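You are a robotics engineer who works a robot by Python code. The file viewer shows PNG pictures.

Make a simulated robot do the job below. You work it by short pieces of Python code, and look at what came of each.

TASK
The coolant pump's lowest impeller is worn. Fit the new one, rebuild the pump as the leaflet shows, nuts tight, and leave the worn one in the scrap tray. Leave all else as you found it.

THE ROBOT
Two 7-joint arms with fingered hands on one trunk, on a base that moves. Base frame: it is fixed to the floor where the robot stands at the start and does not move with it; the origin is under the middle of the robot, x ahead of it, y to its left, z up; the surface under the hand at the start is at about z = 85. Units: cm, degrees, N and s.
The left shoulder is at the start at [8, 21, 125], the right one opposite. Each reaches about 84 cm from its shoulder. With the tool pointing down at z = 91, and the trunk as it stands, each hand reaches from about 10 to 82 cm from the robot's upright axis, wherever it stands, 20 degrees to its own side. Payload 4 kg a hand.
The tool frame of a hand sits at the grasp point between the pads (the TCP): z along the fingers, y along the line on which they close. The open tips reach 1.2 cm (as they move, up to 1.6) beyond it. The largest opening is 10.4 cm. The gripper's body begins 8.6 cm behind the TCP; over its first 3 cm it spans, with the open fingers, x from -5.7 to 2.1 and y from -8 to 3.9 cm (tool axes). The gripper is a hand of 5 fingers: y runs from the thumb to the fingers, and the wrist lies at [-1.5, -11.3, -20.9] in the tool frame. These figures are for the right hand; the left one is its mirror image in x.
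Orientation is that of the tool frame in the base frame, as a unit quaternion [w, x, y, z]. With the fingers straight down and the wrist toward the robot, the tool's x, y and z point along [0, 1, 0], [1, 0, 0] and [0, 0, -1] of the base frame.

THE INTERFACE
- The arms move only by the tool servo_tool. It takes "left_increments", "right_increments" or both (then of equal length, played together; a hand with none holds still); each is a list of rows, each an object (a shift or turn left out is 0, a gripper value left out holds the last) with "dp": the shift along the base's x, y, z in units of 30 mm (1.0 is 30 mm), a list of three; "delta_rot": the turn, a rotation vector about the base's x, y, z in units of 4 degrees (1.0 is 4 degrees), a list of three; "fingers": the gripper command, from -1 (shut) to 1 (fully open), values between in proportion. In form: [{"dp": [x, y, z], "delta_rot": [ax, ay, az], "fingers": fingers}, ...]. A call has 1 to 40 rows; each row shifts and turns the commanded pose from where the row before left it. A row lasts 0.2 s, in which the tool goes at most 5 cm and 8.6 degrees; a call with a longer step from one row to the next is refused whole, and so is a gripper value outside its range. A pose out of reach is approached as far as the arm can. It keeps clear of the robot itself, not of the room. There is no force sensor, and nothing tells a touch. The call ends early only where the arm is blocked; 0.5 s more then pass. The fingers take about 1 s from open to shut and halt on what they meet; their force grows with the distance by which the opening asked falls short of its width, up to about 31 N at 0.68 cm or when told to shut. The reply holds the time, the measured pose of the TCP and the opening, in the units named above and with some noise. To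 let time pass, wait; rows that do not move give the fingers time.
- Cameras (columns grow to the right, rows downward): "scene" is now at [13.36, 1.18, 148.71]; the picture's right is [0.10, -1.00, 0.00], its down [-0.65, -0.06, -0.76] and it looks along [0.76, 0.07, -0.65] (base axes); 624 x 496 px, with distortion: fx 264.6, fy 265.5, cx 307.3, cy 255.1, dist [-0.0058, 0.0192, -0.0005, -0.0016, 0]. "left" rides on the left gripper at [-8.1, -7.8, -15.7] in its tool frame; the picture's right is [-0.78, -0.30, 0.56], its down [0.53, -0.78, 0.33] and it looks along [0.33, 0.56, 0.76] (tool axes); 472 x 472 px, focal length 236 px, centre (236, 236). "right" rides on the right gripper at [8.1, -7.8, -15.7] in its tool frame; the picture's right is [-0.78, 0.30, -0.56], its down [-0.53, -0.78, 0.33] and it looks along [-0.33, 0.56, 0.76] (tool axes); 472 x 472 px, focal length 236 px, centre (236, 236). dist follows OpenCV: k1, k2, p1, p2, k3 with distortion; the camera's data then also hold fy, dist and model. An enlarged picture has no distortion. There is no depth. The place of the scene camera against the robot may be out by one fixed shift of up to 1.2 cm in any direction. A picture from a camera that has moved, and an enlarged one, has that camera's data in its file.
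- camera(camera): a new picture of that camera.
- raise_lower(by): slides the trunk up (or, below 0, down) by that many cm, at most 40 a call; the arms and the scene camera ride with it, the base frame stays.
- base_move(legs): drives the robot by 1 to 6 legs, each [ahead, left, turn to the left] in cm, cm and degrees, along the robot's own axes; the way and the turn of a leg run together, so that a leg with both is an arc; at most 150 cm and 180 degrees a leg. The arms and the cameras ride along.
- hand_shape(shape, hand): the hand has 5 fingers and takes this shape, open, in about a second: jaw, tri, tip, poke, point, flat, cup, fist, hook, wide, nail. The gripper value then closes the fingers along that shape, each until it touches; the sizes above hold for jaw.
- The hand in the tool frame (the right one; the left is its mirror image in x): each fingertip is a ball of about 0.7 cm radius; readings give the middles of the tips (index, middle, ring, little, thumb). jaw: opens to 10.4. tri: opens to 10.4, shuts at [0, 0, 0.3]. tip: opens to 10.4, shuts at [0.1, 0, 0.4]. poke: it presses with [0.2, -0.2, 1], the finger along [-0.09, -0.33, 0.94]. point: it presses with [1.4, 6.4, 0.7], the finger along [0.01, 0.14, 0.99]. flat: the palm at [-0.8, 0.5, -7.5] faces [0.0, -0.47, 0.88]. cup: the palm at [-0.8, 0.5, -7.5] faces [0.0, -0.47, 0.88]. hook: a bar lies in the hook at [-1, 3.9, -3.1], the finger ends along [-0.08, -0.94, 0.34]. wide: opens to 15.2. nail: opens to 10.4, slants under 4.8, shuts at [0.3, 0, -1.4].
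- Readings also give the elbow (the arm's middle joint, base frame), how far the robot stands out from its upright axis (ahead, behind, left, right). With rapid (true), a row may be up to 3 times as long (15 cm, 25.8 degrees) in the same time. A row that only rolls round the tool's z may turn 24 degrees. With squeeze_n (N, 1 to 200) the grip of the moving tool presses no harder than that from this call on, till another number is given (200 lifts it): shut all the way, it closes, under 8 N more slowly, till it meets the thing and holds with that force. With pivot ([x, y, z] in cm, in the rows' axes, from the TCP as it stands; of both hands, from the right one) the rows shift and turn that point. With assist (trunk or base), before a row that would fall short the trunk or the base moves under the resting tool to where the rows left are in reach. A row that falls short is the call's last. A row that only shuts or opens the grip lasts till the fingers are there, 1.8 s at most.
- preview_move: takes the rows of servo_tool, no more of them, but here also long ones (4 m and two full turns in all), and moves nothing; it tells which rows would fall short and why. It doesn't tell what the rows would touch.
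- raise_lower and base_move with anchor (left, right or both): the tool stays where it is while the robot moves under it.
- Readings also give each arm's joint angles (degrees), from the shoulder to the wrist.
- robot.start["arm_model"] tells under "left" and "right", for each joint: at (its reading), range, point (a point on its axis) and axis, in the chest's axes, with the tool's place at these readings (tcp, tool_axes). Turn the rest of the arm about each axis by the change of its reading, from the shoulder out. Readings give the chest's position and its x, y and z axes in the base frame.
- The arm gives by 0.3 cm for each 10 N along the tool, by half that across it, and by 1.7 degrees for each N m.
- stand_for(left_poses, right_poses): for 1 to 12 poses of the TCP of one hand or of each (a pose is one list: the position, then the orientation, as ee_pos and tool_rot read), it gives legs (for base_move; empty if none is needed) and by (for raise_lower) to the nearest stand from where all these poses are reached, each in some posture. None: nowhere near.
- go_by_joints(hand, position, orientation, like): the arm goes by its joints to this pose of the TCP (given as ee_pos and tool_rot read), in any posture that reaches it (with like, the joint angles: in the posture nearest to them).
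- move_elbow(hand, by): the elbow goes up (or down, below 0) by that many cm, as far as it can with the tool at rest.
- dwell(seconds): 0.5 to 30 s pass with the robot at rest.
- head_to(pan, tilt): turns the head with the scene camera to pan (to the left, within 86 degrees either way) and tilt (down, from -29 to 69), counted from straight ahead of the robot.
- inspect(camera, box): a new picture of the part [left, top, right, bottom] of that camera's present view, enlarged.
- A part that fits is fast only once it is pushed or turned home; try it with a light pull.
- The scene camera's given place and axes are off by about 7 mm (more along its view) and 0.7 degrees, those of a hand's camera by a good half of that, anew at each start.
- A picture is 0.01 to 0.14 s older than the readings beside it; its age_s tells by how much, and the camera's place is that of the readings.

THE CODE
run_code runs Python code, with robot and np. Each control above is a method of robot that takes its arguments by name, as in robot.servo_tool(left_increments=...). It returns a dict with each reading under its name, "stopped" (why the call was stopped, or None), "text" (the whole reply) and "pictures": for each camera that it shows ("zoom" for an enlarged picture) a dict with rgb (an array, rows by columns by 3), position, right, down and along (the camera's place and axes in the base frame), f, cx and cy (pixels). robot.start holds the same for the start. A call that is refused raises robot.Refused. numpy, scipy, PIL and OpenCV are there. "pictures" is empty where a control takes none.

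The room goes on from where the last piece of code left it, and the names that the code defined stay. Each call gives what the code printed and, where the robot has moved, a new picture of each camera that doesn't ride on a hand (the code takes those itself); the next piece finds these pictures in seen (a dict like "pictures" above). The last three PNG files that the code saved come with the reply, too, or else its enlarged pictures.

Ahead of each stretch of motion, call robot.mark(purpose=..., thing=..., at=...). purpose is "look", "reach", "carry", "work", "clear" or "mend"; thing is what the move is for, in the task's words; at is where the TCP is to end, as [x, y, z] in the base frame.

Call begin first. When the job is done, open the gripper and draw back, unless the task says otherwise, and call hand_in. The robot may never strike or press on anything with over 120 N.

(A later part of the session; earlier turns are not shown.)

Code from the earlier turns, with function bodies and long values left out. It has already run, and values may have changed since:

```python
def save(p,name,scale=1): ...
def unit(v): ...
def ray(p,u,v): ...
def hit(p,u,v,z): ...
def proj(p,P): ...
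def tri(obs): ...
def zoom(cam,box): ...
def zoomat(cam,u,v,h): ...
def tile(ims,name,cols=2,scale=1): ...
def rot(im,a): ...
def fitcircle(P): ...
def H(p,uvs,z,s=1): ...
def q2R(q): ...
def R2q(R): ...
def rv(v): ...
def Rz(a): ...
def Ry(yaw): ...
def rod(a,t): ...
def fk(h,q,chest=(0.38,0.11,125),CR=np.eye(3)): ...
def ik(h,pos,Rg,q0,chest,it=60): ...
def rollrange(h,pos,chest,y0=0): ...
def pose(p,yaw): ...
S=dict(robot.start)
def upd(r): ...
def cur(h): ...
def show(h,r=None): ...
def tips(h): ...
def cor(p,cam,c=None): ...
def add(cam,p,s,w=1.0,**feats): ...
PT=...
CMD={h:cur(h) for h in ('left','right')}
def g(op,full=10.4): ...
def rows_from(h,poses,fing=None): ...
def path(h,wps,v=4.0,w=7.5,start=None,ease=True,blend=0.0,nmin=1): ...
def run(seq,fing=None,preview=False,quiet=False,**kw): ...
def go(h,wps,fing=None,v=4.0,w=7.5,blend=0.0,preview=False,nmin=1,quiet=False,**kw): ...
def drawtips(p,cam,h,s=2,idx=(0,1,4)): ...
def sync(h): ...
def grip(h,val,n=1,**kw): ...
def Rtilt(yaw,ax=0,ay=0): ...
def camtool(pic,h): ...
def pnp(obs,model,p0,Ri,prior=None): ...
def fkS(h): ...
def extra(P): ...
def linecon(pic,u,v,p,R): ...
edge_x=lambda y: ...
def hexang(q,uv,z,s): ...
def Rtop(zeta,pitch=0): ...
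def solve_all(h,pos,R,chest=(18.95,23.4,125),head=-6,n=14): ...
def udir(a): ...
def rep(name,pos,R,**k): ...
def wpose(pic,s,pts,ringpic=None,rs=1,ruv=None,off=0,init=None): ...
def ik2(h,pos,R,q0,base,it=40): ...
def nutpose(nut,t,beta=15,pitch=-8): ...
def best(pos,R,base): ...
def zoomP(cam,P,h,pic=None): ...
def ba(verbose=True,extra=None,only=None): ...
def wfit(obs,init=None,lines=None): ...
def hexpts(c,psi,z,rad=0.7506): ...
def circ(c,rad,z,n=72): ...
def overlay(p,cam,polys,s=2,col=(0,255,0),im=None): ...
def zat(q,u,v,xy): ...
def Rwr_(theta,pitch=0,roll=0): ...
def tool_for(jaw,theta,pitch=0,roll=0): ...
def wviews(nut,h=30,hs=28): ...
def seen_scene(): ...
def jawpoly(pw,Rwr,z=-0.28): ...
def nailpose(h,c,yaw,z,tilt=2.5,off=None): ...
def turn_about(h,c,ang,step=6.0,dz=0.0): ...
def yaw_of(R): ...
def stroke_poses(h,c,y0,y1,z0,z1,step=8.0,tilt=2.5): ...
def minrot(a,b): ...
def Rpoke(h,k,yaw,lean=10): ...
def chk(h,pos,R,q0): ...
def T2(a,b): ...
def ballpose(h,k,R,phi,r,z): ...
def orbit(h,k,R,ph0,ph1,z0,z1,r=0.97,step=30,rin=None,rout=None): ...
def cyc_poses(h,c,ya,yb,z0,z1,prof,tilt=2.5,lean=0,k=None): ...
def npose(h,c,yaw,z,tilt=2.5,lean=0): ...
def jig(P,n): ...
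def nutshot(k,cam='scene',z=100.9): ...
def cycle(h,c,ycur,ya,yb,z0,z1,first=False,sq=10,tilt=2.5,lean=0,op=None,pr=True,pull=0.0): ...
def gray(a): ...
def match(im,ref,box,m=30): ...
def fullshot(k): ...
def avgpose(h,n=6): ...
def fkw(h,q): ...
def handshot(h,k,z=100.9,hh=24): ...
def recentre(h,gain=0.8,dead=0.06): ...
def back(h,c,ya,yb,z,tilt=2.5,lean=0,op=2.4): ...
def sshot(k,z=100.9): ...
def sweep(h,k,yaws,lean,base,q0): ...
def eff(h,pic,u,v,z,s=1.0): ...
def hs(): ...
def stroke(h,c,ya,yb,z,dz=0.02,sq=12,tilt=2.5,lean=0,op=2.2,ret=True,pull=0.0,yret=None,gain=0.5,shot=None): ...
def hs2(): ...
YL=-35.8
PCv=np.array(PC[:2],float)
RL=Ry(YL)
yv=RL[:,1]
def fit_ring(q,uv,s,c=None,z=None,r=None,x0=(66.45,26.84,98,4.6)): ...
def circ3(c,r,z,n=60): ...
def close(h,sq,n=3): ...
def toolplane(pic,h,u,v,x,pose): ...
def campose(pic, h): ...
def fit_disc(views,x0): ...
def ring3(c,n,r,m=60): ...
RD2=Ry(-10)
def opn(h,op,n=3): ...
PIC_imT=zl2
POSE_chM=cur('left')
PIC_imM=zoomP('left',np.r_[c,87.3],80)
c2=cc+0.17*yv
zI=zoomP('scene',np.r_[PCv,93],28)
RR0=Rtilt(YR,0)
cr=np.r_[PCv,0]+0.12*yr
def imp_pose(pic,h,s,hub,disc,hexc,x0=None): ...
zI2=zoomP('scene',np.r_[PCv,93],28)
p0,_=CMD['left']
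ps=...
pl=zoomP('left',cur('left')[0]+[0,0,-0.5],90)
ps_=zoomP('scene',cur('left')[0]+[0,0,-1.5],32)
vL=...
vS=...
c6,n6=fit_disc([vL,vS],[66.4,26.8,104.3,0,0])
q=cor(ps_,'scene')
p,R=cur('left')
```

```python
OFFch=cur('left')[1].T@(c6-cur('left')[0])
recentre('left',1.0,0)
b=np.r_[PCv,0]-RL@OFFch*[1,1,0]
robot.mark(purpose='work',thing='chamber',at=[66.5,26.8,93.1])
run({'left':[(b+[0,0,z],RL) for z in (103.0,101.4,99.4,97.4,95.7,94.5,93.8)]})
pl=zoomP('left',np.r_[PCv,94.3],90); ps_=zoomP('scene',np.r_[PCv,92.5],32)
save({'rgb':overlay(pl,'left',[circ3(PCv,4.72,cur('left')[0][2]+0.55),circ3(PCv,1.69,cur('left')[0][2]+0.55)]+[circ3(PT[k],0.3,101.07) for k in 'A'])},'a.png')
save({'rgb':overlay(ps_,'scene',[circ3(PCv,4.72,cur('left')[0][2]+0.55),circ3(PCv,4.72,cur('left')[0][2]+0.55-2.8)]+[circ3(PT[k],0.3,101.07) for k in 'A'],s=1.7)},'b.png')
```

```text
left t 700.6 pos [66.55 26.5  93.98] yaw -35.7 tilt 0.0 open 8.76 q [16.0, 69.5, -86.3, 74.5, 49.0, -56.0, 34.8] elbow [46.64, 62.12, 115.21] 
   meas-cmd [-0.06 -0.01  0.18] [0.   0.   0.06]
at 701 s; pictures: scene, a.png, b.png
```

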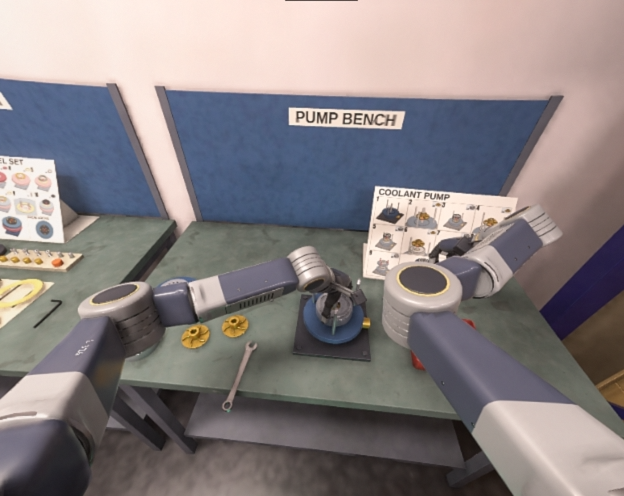

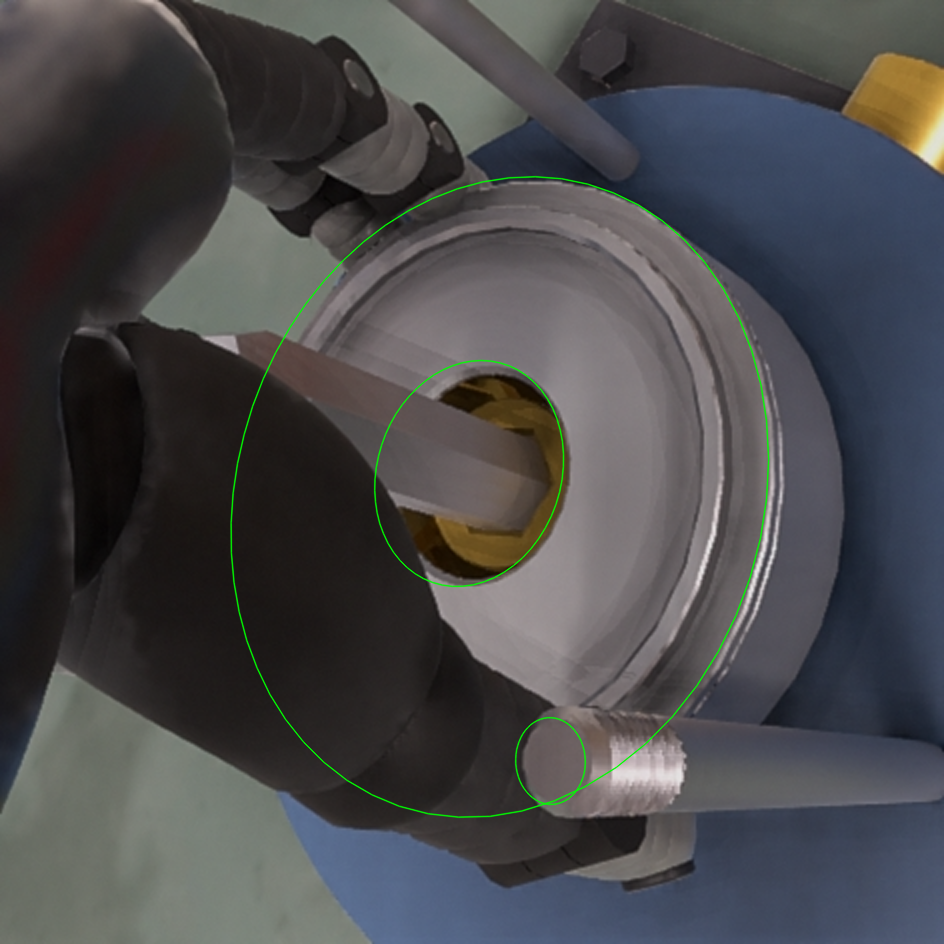

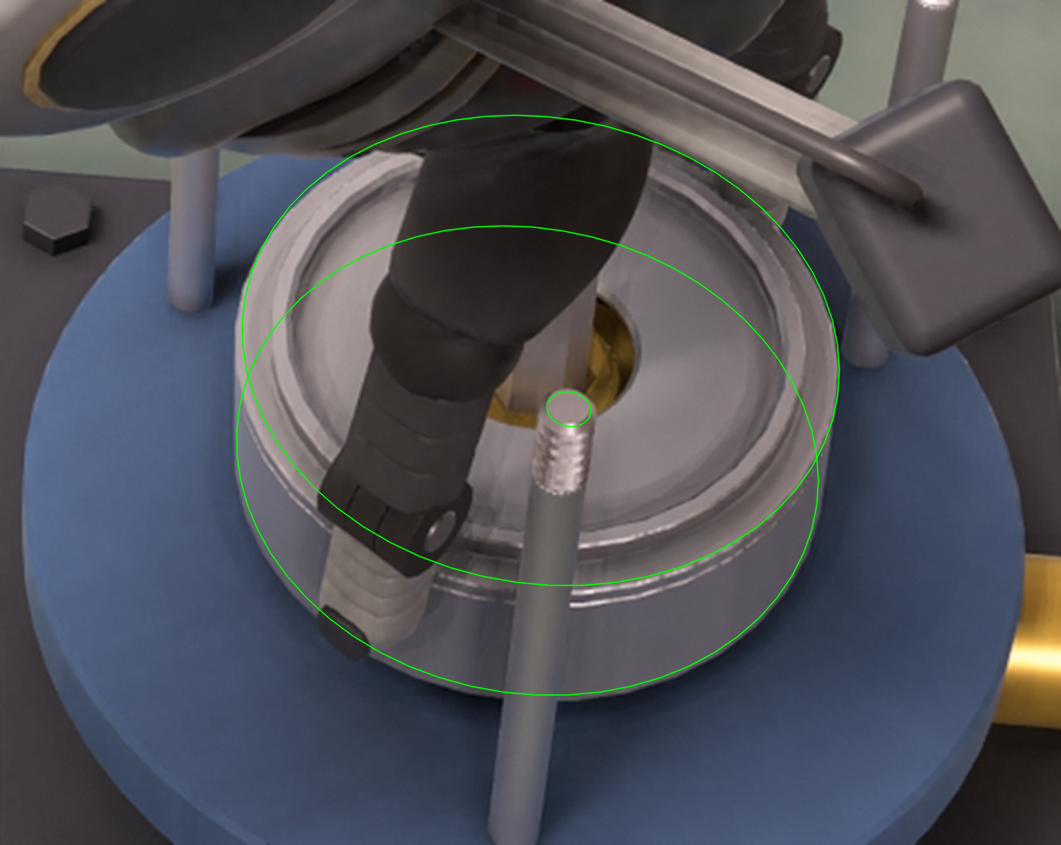

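```python
b=b+[0.05,-0.04,0]
run({'left':[(b+[0,0,z],RL) for z in (93.45,93.15,92.9,92.7)]})
print(S['left_fingertips'])
def seatcheck(ztop,name='b.png',hh=30):
    p=zoomP('scene',np.r_[PCv,ztop-1.2],hh); im=overlay(p,'scene',[circ3(PCv,4.72,ztop),circ3(PCv,4.22,ztop+0.33)]+[circ3(PT[k],0.3,101.07) for k in 'ABC'],s=1.9); save({'rgb':im},name); return p
seatcheck(93.65)
```

```text
left t 701.6 pos [66.57 26.32 93.28] yaw -35.8 tilt 0.1 open 8.82 q [15.5, 68.8, -86.3, 73.3, 48.7, -55.2, 34.3] elbow [46.04, 61.72, 115.11] 
   meas-cmd [-0.09 -0.15  0.58] [-0.1  -0.05 -0.04]
[[-0.92, 4.64, 0.51], [0.96, 4.8, 0.35], [2.54, -0.34, -6.56], [3.65, -0.53, -6.95], [0.0, -5.55, 0.25]]
at 702 s; pictures: scene, b.png
```

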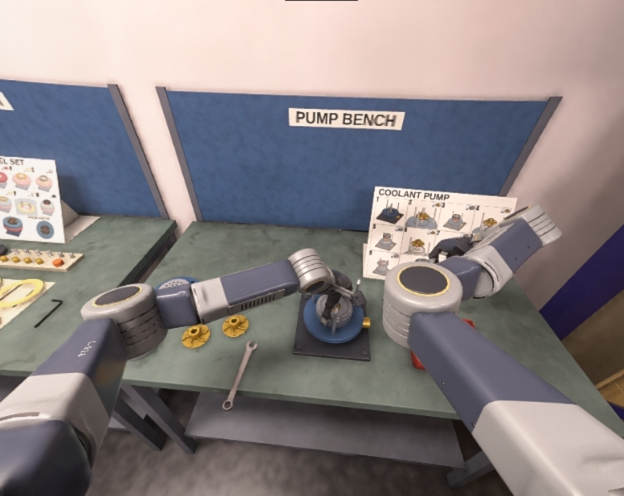

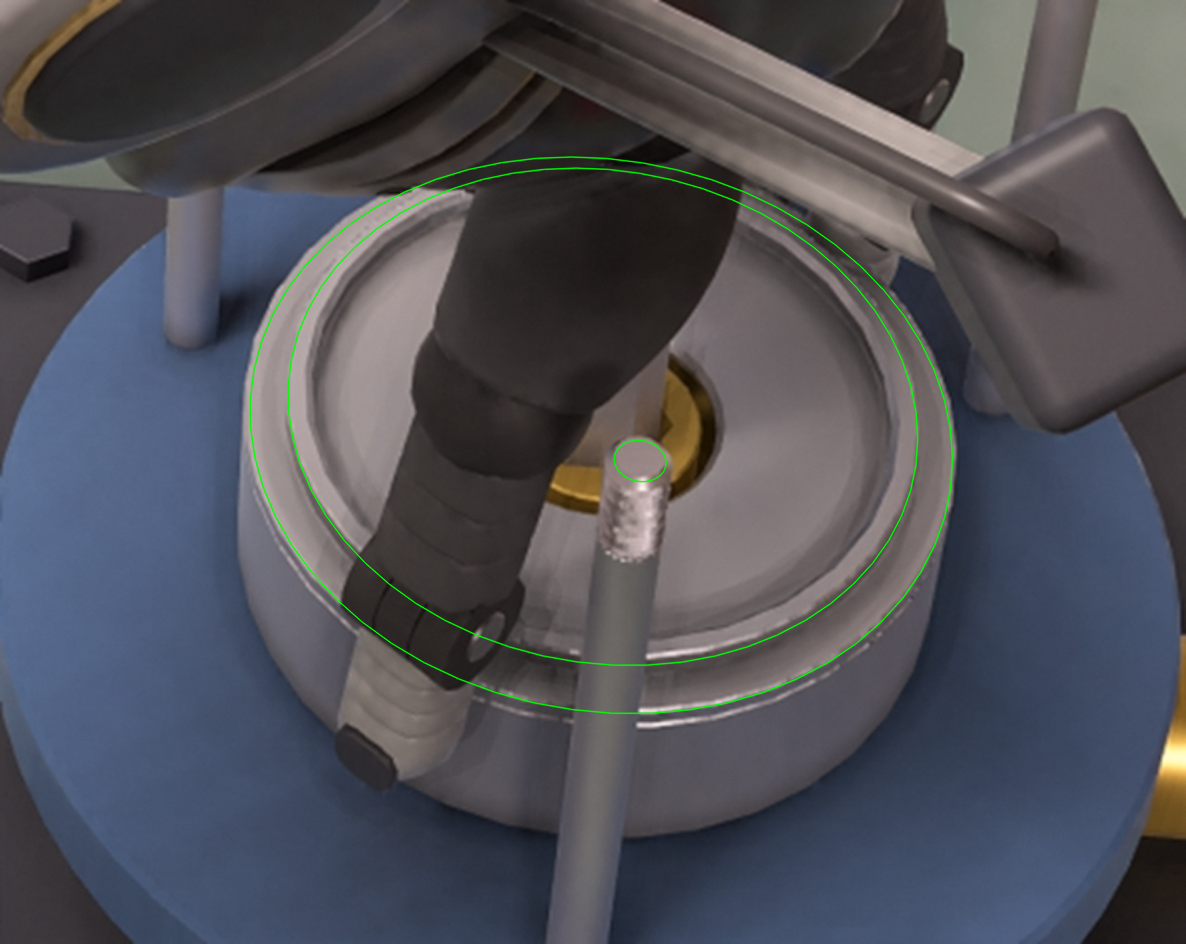

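```python
robot.mark(purpose='clear',thing='chamber',at=[66.5,26.8,105])
run({'left':[(b+[0,0,93.1],RL)]},quiet=True)
opn('left',10.4,5); print(S['left_fingertips'],cur('left')[0]-CMD['left'][0])
zA=zoomP('scene',[66,54.5,86.8],17); zB=zoomP('scene',[63,64.5,86.8],17)
save(PIC_imM,'a.png',2); save(PIC_imT,'b.png',2); tile([zA,zB],'c.png',2,1.3)
```

```text
[[-0.91, 5.85, 0.3], [0.88, 5.88, 0.54], [2.46, -0.69, -5.54], [3.6, -0.78, -6.23], [-0.04, -6.09, -0.1]] [ 0.06 -0.04  0.04]
at 705 s; pictures: scene, a.png, b.png, c.png
```

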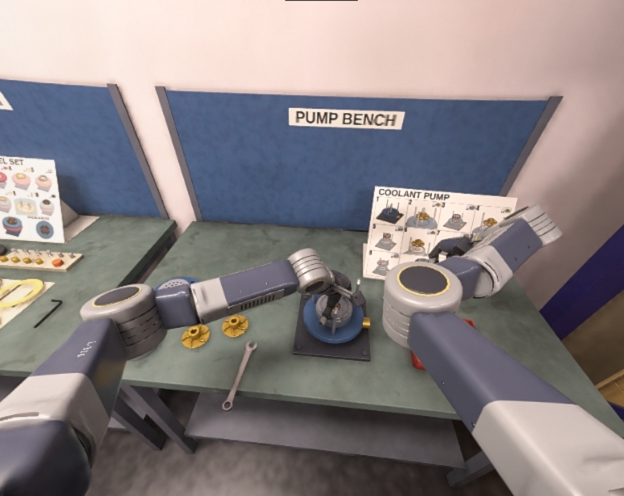

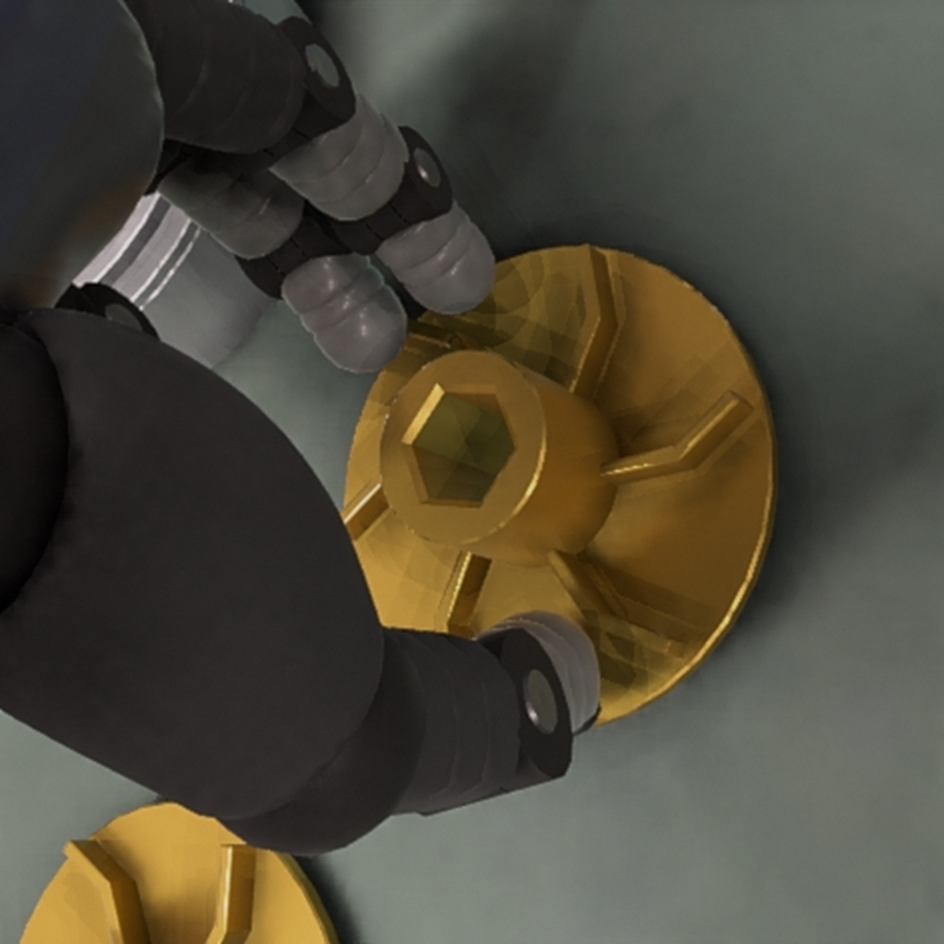

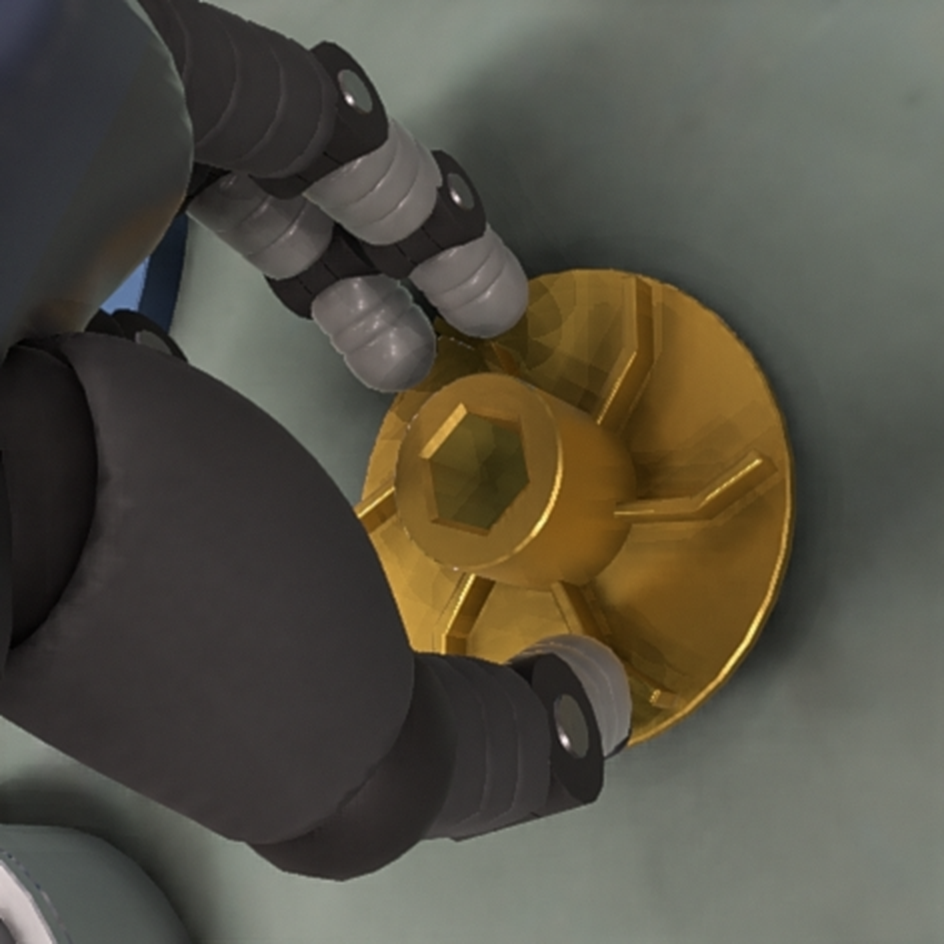

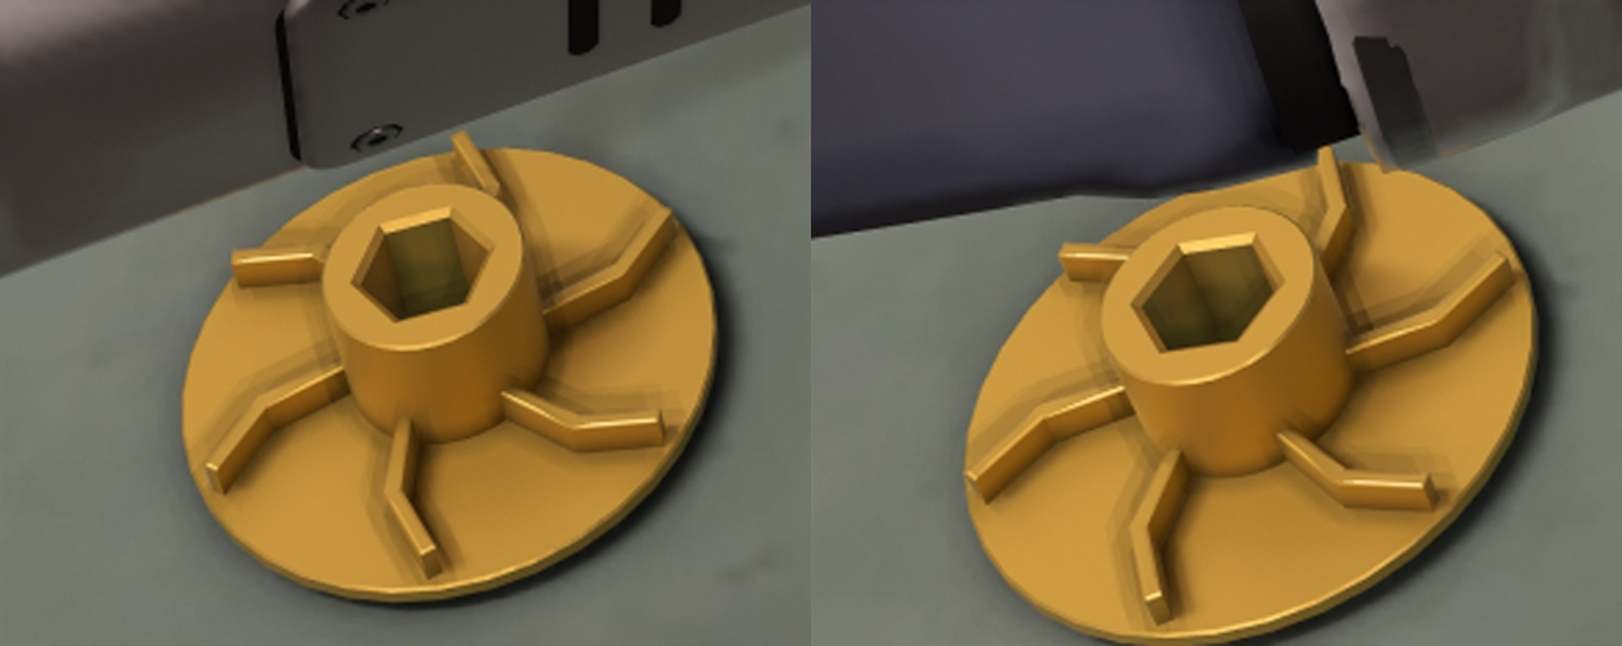

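```python
a1=hexang(cor(PIC_imM,'left'),np.array([(439,383),(492,386),(517,448),(481,506),(424,504),(401,441)],float),87.8,2)
a2=hexang(cor(zA,'scene'),np.array([(381,222),(451,206),(494,249),(467,304),(397,322),(352,279)],float),87.8,1.3)
b1=hexang(cor(PIC_imT,'left'),np.array([(463,403),(517,419),(531,485),(488,535),(432,521),(420,453)],float),87.8,2)
b2=hexang(cor(zB,'scene'),np.array([(1179,241),(1256,231),(1285,284),(1237,343),(1161,352),(1131,301)],float)-[811.2,0],87.8,1.3)
print(a1,a2,b1,b2,sep='\n')
cM=(a1[0]+a2[0])/2; psM=(a1[1]+a2[1])/2; cTi=(b1[0]+b2[0])/2; psT=(b1[1]+b2[1])/2
RM=Ry(psM-60); cm=np.r_[cM,0]+0.12*RM[:,1]
recentre('left',0.7)
ps=[(b+[0,0,z],RL) for z in (93.8,95.5,98,100.8)]
robot.mark(purpose='reach',thing='impeller',at=[66,54.5,87.5])
ps+=path('left',[(b+[0,0,104.8],RL),(np.array([66.3,39,104]),Ry(-29)),(np.array([66,51,95.5]),Ry(-14)),(cm+[0,0,93],RM),(cm+[0,0,91],RM)],v=4,blend=1.0,start=ps[-1])
run({'left':ps},{'left':[None]*6+[g(4.6)]})
print(S['left_fingertips'])
pl=zoomP('left',np.r_[cM,87],70)
save({'rgb':overlay(pl,'left',[circ3(cM,1.33,87.8),hexpts(cM,psM,87.8,0.96),circ3(cM,3.58,85.62)],s=1.6)},'a.png')
seatcheck(93.65)
```

```text
(array([66.16, 54.24]), np.float64(49.5945250913053), np.float64(0.9444208363620383))
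(array([66.22, 54.26]), np.float64(47.22603768317094), np.float64(0.9538639132747937))
(array([62.71, 64.2 ]), np.float64(39.24049411961185), np.float64(0.935069618993209))
(array([62.92, 64.28]), np.float64(38.95682846153581), np.float64(0.9714982787104303))
left t 708.1 pos [66.19 54.31 90.86] yaw -11.6 tilt 0.2 open 4.63 q [60.7, 61.6, -92.6, 92.1, 42.8, -56.1, 32.5] elbow [32.6, 78.04, 111.91] 
   meas-cmd [-0.12  0.08 -0.14] [-0.14  0.18 -0.02]
[[-0.88, 3.07, 0.43], [0.91, 3.05, 0.29], [2.46, -0.69, -5.54], [3.64, -0.77, -6.21], [0.02, -3.11, 0.31]]
at 708 s; pictures: scene, a.png, b.png
```

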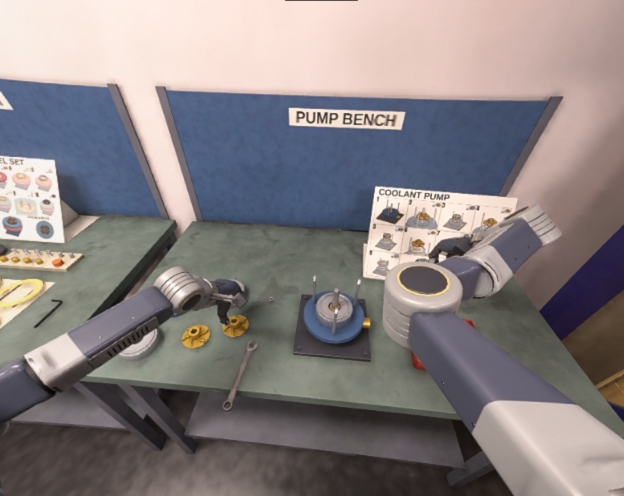

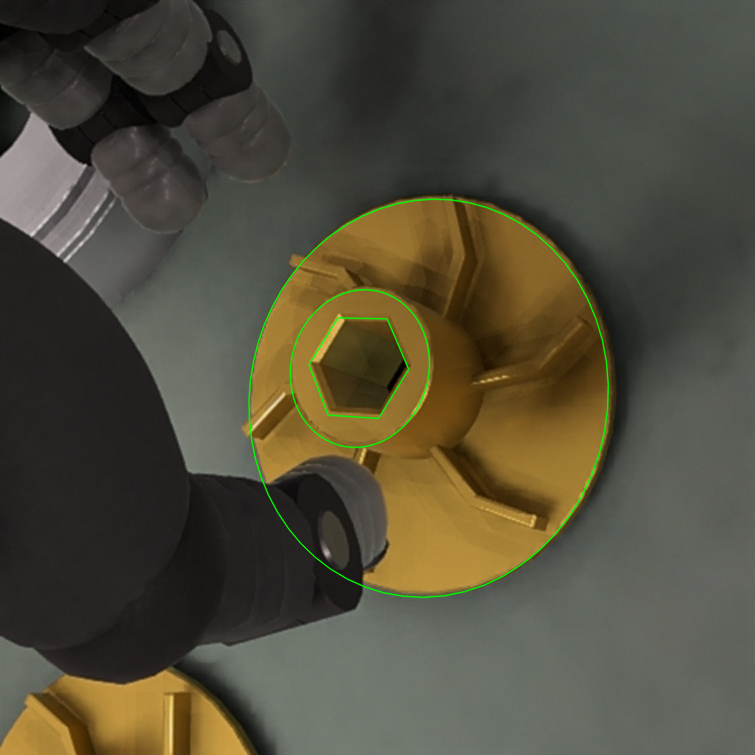

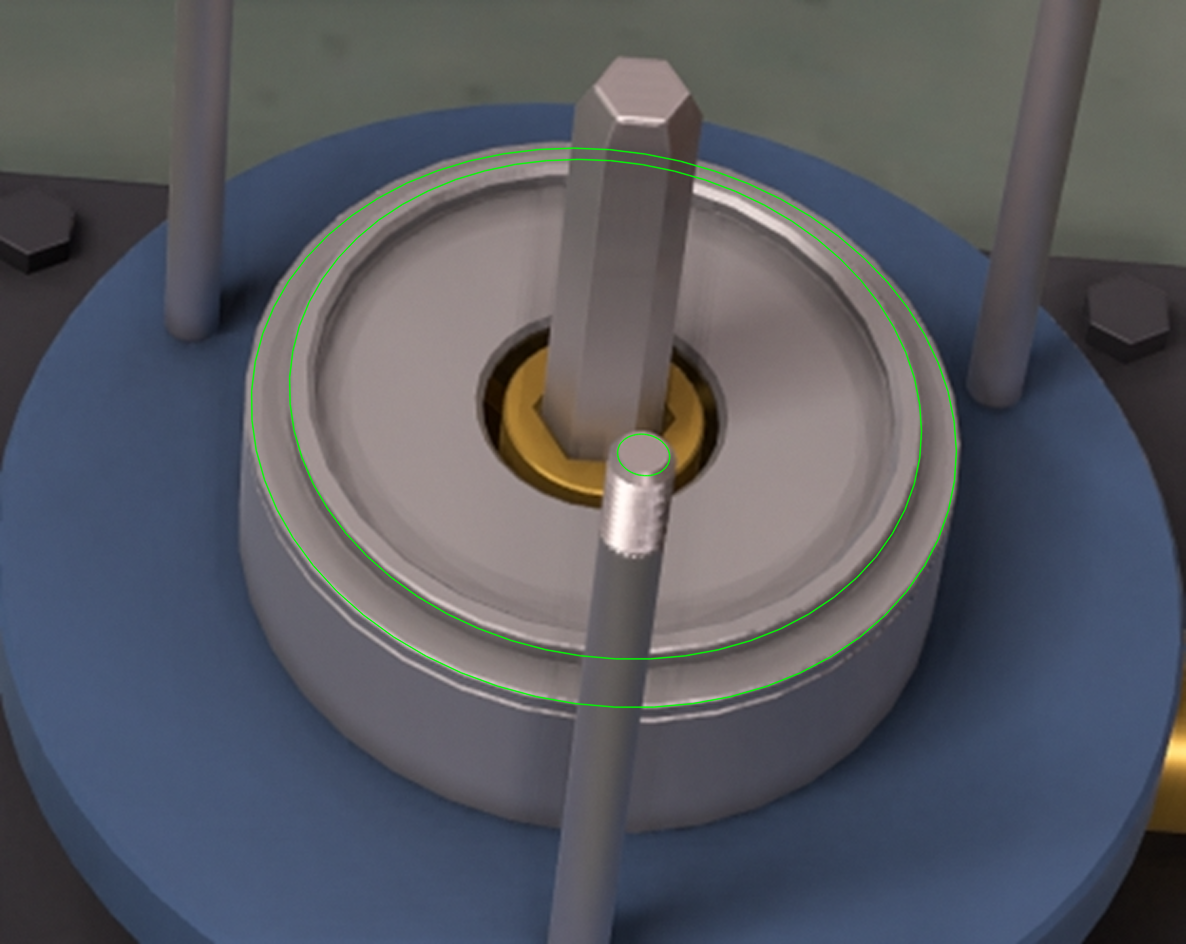

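```python
def fetch_imp(cm,RM,via):
    recentre('left',0.8)
    run({'left':[(cm+[0,0,z],RM) for z in (90.2,88.9,88.0,87.52)]})
    close('left',15,6); print(S['left_opening'],S['left_fingertips'],cur('left')[0]-CMD['left'][0])
    robot.mark(purpose='carry',thing='impeller',at=[66.5,26.8,104.2])
    p0,_=CMD['left']; ci=np.r_[PCv,0]+0.12*yv
    ps=[(p0+[0,0,0.5],RM)]
    ps+=path('left',[(p0+[0,0,5.5],RM)]+via+[(ci+[0,0,106],RL),(ci+[0,0,104.3],RL)],v=3.8,w=5,blend=1.1,start=ps[-1])
    run({'left':ps}); print(S['left_opening'],S['left_fingertips'])
    pl=zoomP('left',cur('left')[0]+[0,0,-1.2],72); save(pl,'a.png',2.2)
    ps_=zoomP('scene',cur('left')[0]+[0,0,-2.2],24); save(ps_,'b.png',1.7)
    return pl,ps_
pl,ps_=fetch_imp(cm,RM,[(np.array([66.2,48,101]),Ry(-20)),(np.array([66.4,37,106]),Ry(-31))])
```

```text
left t 709.2 pos [66.34 54.21 87.73] yaw -11.6 tilt 0.2 open 4.66 q [60.5, 58.6, -95.3, 88.6, 39.7, -51.9, 32.6] elbow [32.24, 77.15, 110.49] 
   meas-cmd [ 0.03 -0.02  0.21] [-0.14  0.18 -0.02]
1.77 [[-0.96, 1.44, 0.37], [0.93, 1.35, 0.42], [2.44, -0.54, -6.56], [3.68, -0.49, -6.99], [-0.02, -2.09, 0.28]] [ 0.03 -0.06  0.24]
left t 715.8 pos [ 66.73  26.81 104.54] yaw -35.5 tilt 0.2 open 1.75 q [16.4, 80.4, -79.1, 78.9, 58.3, -67.0, 33.6] elbow [47.78, 62.77, 120.5] 
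   meas-cmd [0.18 0.04 0.24] [ 0.15 -0.05  0.31]
1.75 [[-0.96, 1.44, 0.37], [0.93, 1.35, 0.42], [2.43, -0.48, -6.57], [3.68, -0.49, -6.99], [-0.02, -2.09, 0.28]]
at 716 s; pictures: scene, a.png, b.png
```

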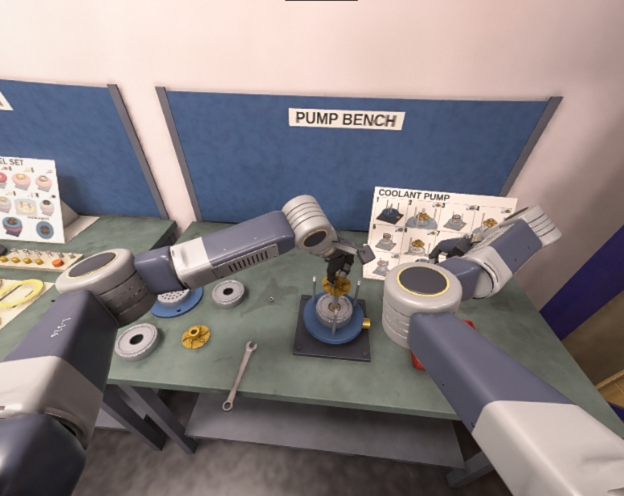

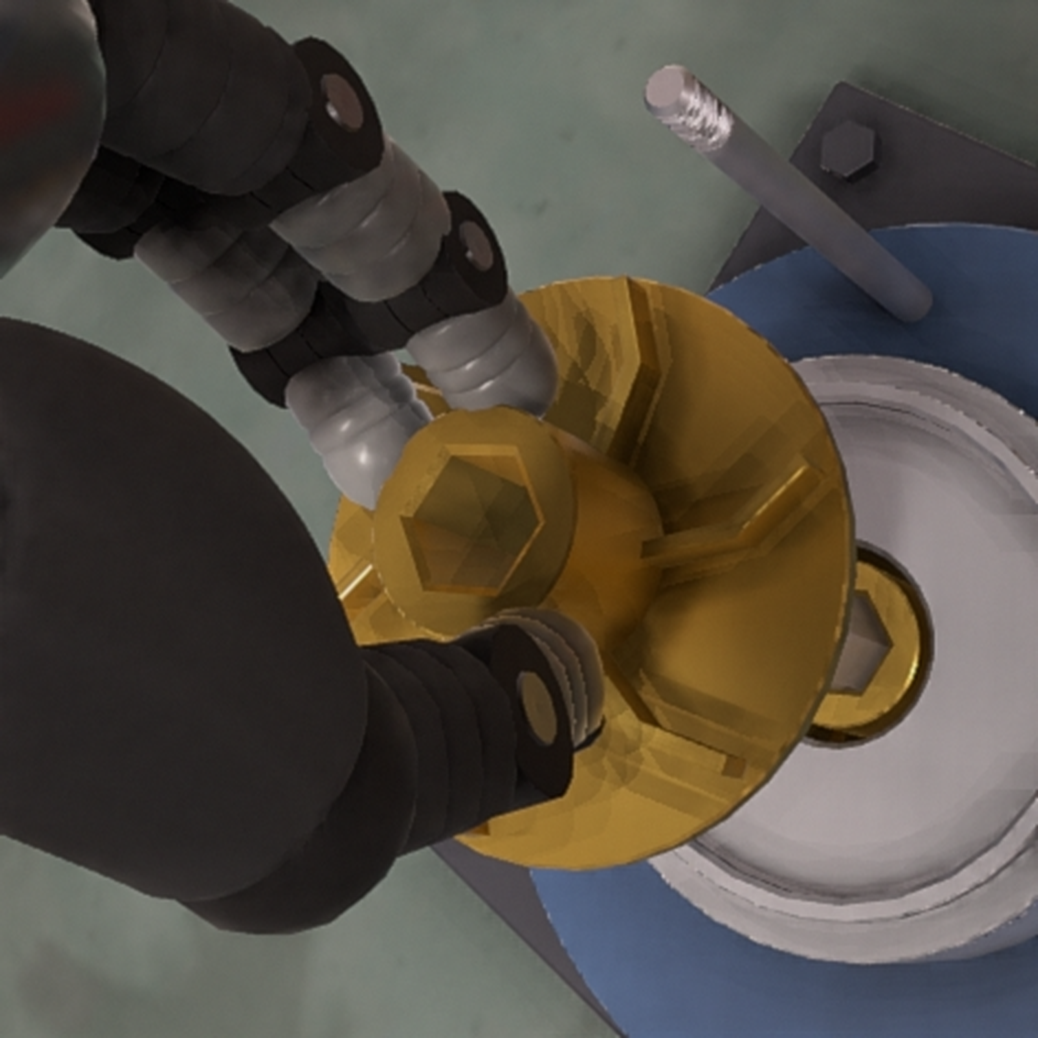

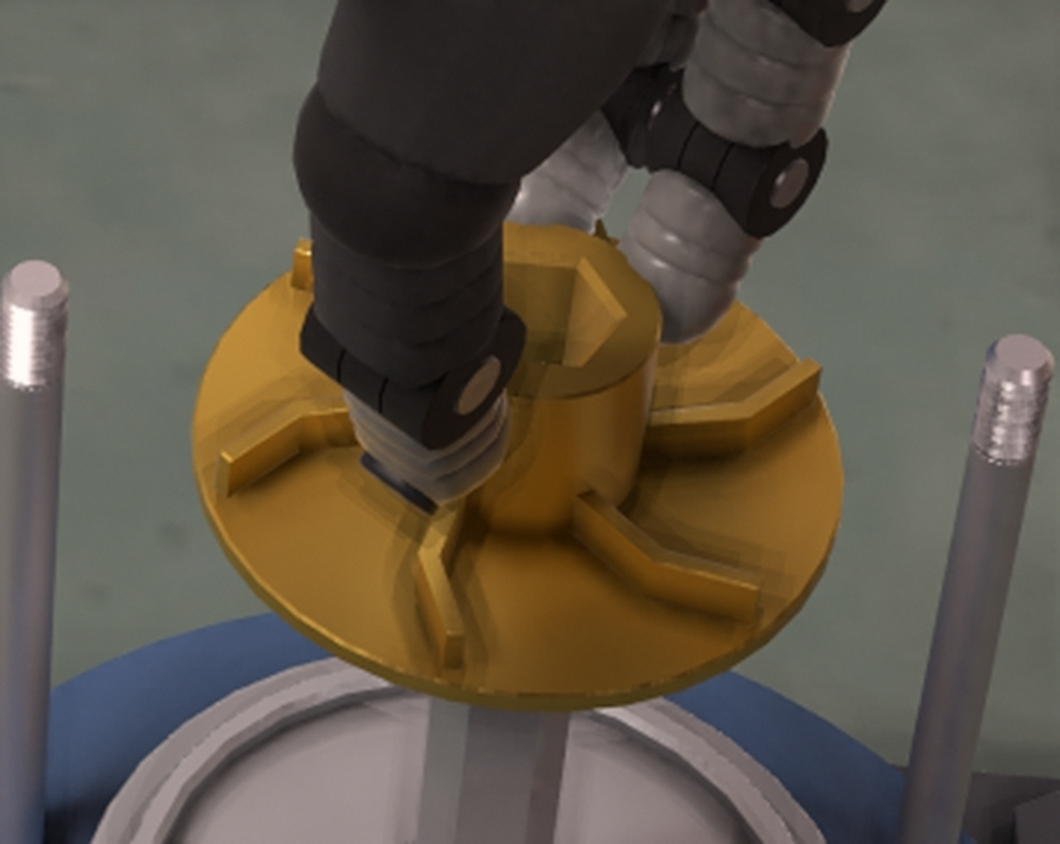

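```python
hubL=[(373,540),(490,406),(576,510),(420,432),(552,432),(555,585),(400,605)]
discL=[(330,560),(620,277),(740,320),(825,420),(852,540),(825,680),(745,800),(590,870),(480,852)]
cI,nI,psiI=imp_pose(pl,'left',2.2,hubL,discL,[(446,445),(519,445),(545,520),(497,597),(421,590),(400,516)])
vL=(cor(pl,'left'),2.2,[(1.33,0,hubL),(3.58,-2.2,discL)])
vS=(cor(ps_,'scene'),1.7,[(1.33,0,[(540,224),(662,315),(560,400),(630,375),(620,250)]),(3.58,-2.2,[(193,430),(240,315),(843,490),(770,330),(560,695),(330,625),(760,635),(230,545)])])
fit_disc([vS],list(cI)+[0,0]); c7,n7=fit_disc([vL,vS],list(cI)+[0,0])
q=cor(pl,'left'); print('rod B',hit(q,665/2.2,88/2.2,101.07)[:2]-PT['B'][:2])
q=cor(ps_,'scene'); print('rods',hit(q,1020/1.7,354/1.7,101.07)[:2]-PT['B'][:2],hit(q,36/1.7,279/1.7,101.07)[:2]-PT['C'][:2])
print('bottom',c7-2.8*n7)
```

```text
centre [ 66.42  26.94 104.62] normal [-0.01 -0.02  1.  ] tilt 1.0 toward -115.4 rms 0.016
hex centre [ 66.45  26.94 104.62] psi 23.3 r 0.97 in tool [-0.08 -0.33 -0.08] [-0.01  0.   -1.  ]
centre [ 66.68  26.91 104.31] normal [-0.01 -0.03  1.  ] tilt 1.5 toward -102.9 rms 0.032
centre [ 66.47  26.94 104.54] normal [-0.   -0.02  1.  ] tilt 1.4 toward -98.0 rms 0.029
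rod B [ 0.07 -0.04]
rods [0.03 0.02] [ 0.06 -0.01]
bottom [ 66.48  27.01 101.74]
at 716 s; pictures: none, as the robot has not moved
```

```python
robot.mark(purpose='work',thing='impeller',at=[66.5,26.8,96.4])
p0,_=CMD['left']; b=np.r_[p0[:2]+[0.0,-0.16],0]; dzc=p0[2]-cur('left')[0][2]; RI=Ry(YL+0.7)
run({'left':[(b+[0,0,z+dzc],RI) for z in (103.9,103.2,102.8,102.4,102.0,101.5,101.0)]})
print(S['left_opening'],S['left_fingertips'])
pr2=zoomP('left',cur('left')[0]+[0,0,-1.2],72); save(pr2,'a.png',1.6)
```

```text
left t 717.5 pos [ 66.58  26.75 100.88] yaw -35.0 tilt 0.2 open 1.65 q [16.1, 76.9, -82.1, 77.9, 54.9, -63.5, 35.1] elbow [47.23, 62.06, 119.0] 
   meas-cmd [0.03 0.14 0.12] [0.2  0.11 0.13]
1.65 [[-0.96, 1.44, 0.37], [0.78, 1.27, 0.4], [2.43, -0.48, -6.57], [3.68, -0.49, -6.99], [-0.01, -2.0, 0.3]]
at 718 s; pictures: scene, a.png
```

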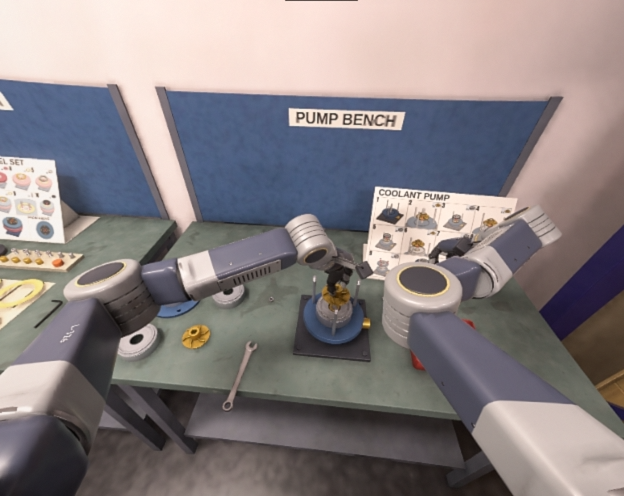

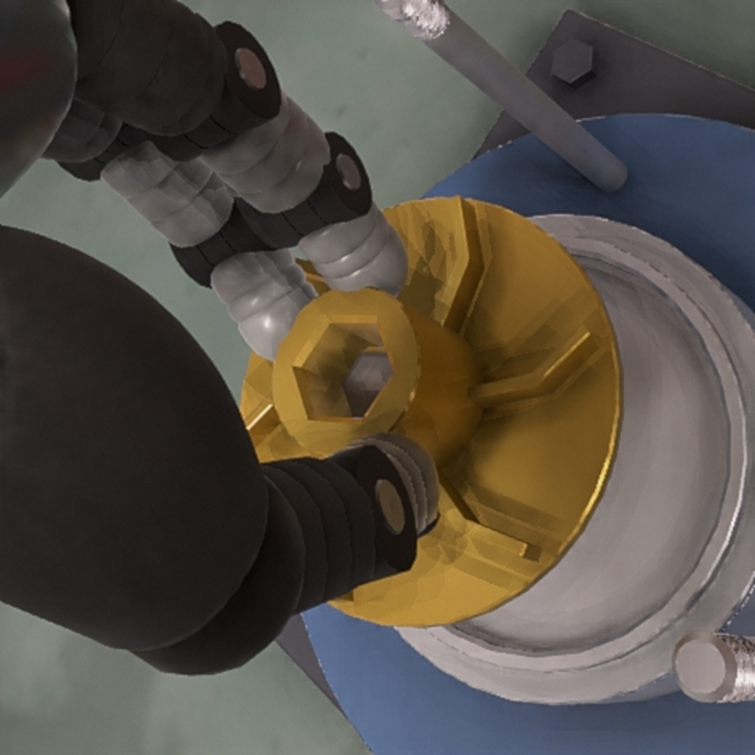

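```python
run({'left':[(b+[0,0,z+dzc],RI) for z in (100.2,99.0,97.8,97.0,96.5,96.25)]})
robot.mark(purpose='clear',thing='impeller',at=[66.5,26.8,105])
opn('left',4.6,3); print(S['left_fingertips'])
recentre('left',0.7)
cchM=POSE_chM[0][:2].copy(); print(cchM)
robot.mark(purpose='reach',thing='chamber',at=[77,58.2,87.3])
ps=[(b+[0,0,z],RI) for z in (97.1,98.8,101.2)]
ps+=path('left',[(b+[0,0,104.8],RL),(np.array([70,39,104]),Ry(-29)),(np.array([75.5,54,96]),Ry(-14)),(np.r_[cchM,93.5],RD2),(np.r_[cchM,91.0],RD2)],v=4,blend=1.0,start=ps[-1])
run({'left':ps},{'left':[None]*4+[1.0]})
print(S['left_fingertips'])
pl=zoomP('left',np.r_[cchM,87.8],85)
save({'rgb':overlay(pl,'left',[circ3(cchM,4.72,87.82),circ3(cchM,1.69,87.82)],s=2)},'a.png')
p=zoomP('scene',np.r_[PCv,95],26); save({'rgb':overlay(p,'scene',[circ3(PCv,1.33,96.43),circ3(PCv,3.6,94.23),circ3(PT['A'],0.3,101.07)],s=1.7)},'b.png')
```

```text
left t 719.0 pos [66.64 26.65 96.34] yaw -35.0 tilt 0.2 open 1.66 q [16.2, 72.2, -85.4, 76.1, 50.5, -58.6, 36.0] elbow [46.57, 62.38, 116.68] 
   meas-cmd [0.09 0.04 0.33] [ 0.11 -0.2   0.13]
[[-0.86, 3.04, 0.47], [0.79, 2.91, 0.38], [2.47, -0.75, -5.5], [3.61, -0.73, -6.2], [-0.04, -3.11, 0.28]]
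[76.94 58.07]
left t 724.5 pos [76.87 58.25 90.87] yaw -10.1 tilt 0.3 open 10.3 q [46.3, 66.1, -82.9, 62.8, 56.4, -49.1, 15.6] elbow [38.38, 74.66, 113.85] 
   meas-cmd [-0.07  0.18 -0.13] [-0.22  0.26 -0.14]
[[-0.89, 5.42, 0.35], [0.85, 5.91, 0.4], [2.47, -0.75, -5.5], [3.61, -0.73, -6.2], [-0.04, -6.02, 0.15]]
at 724 s; pictures: scene, a.png, b.png
```

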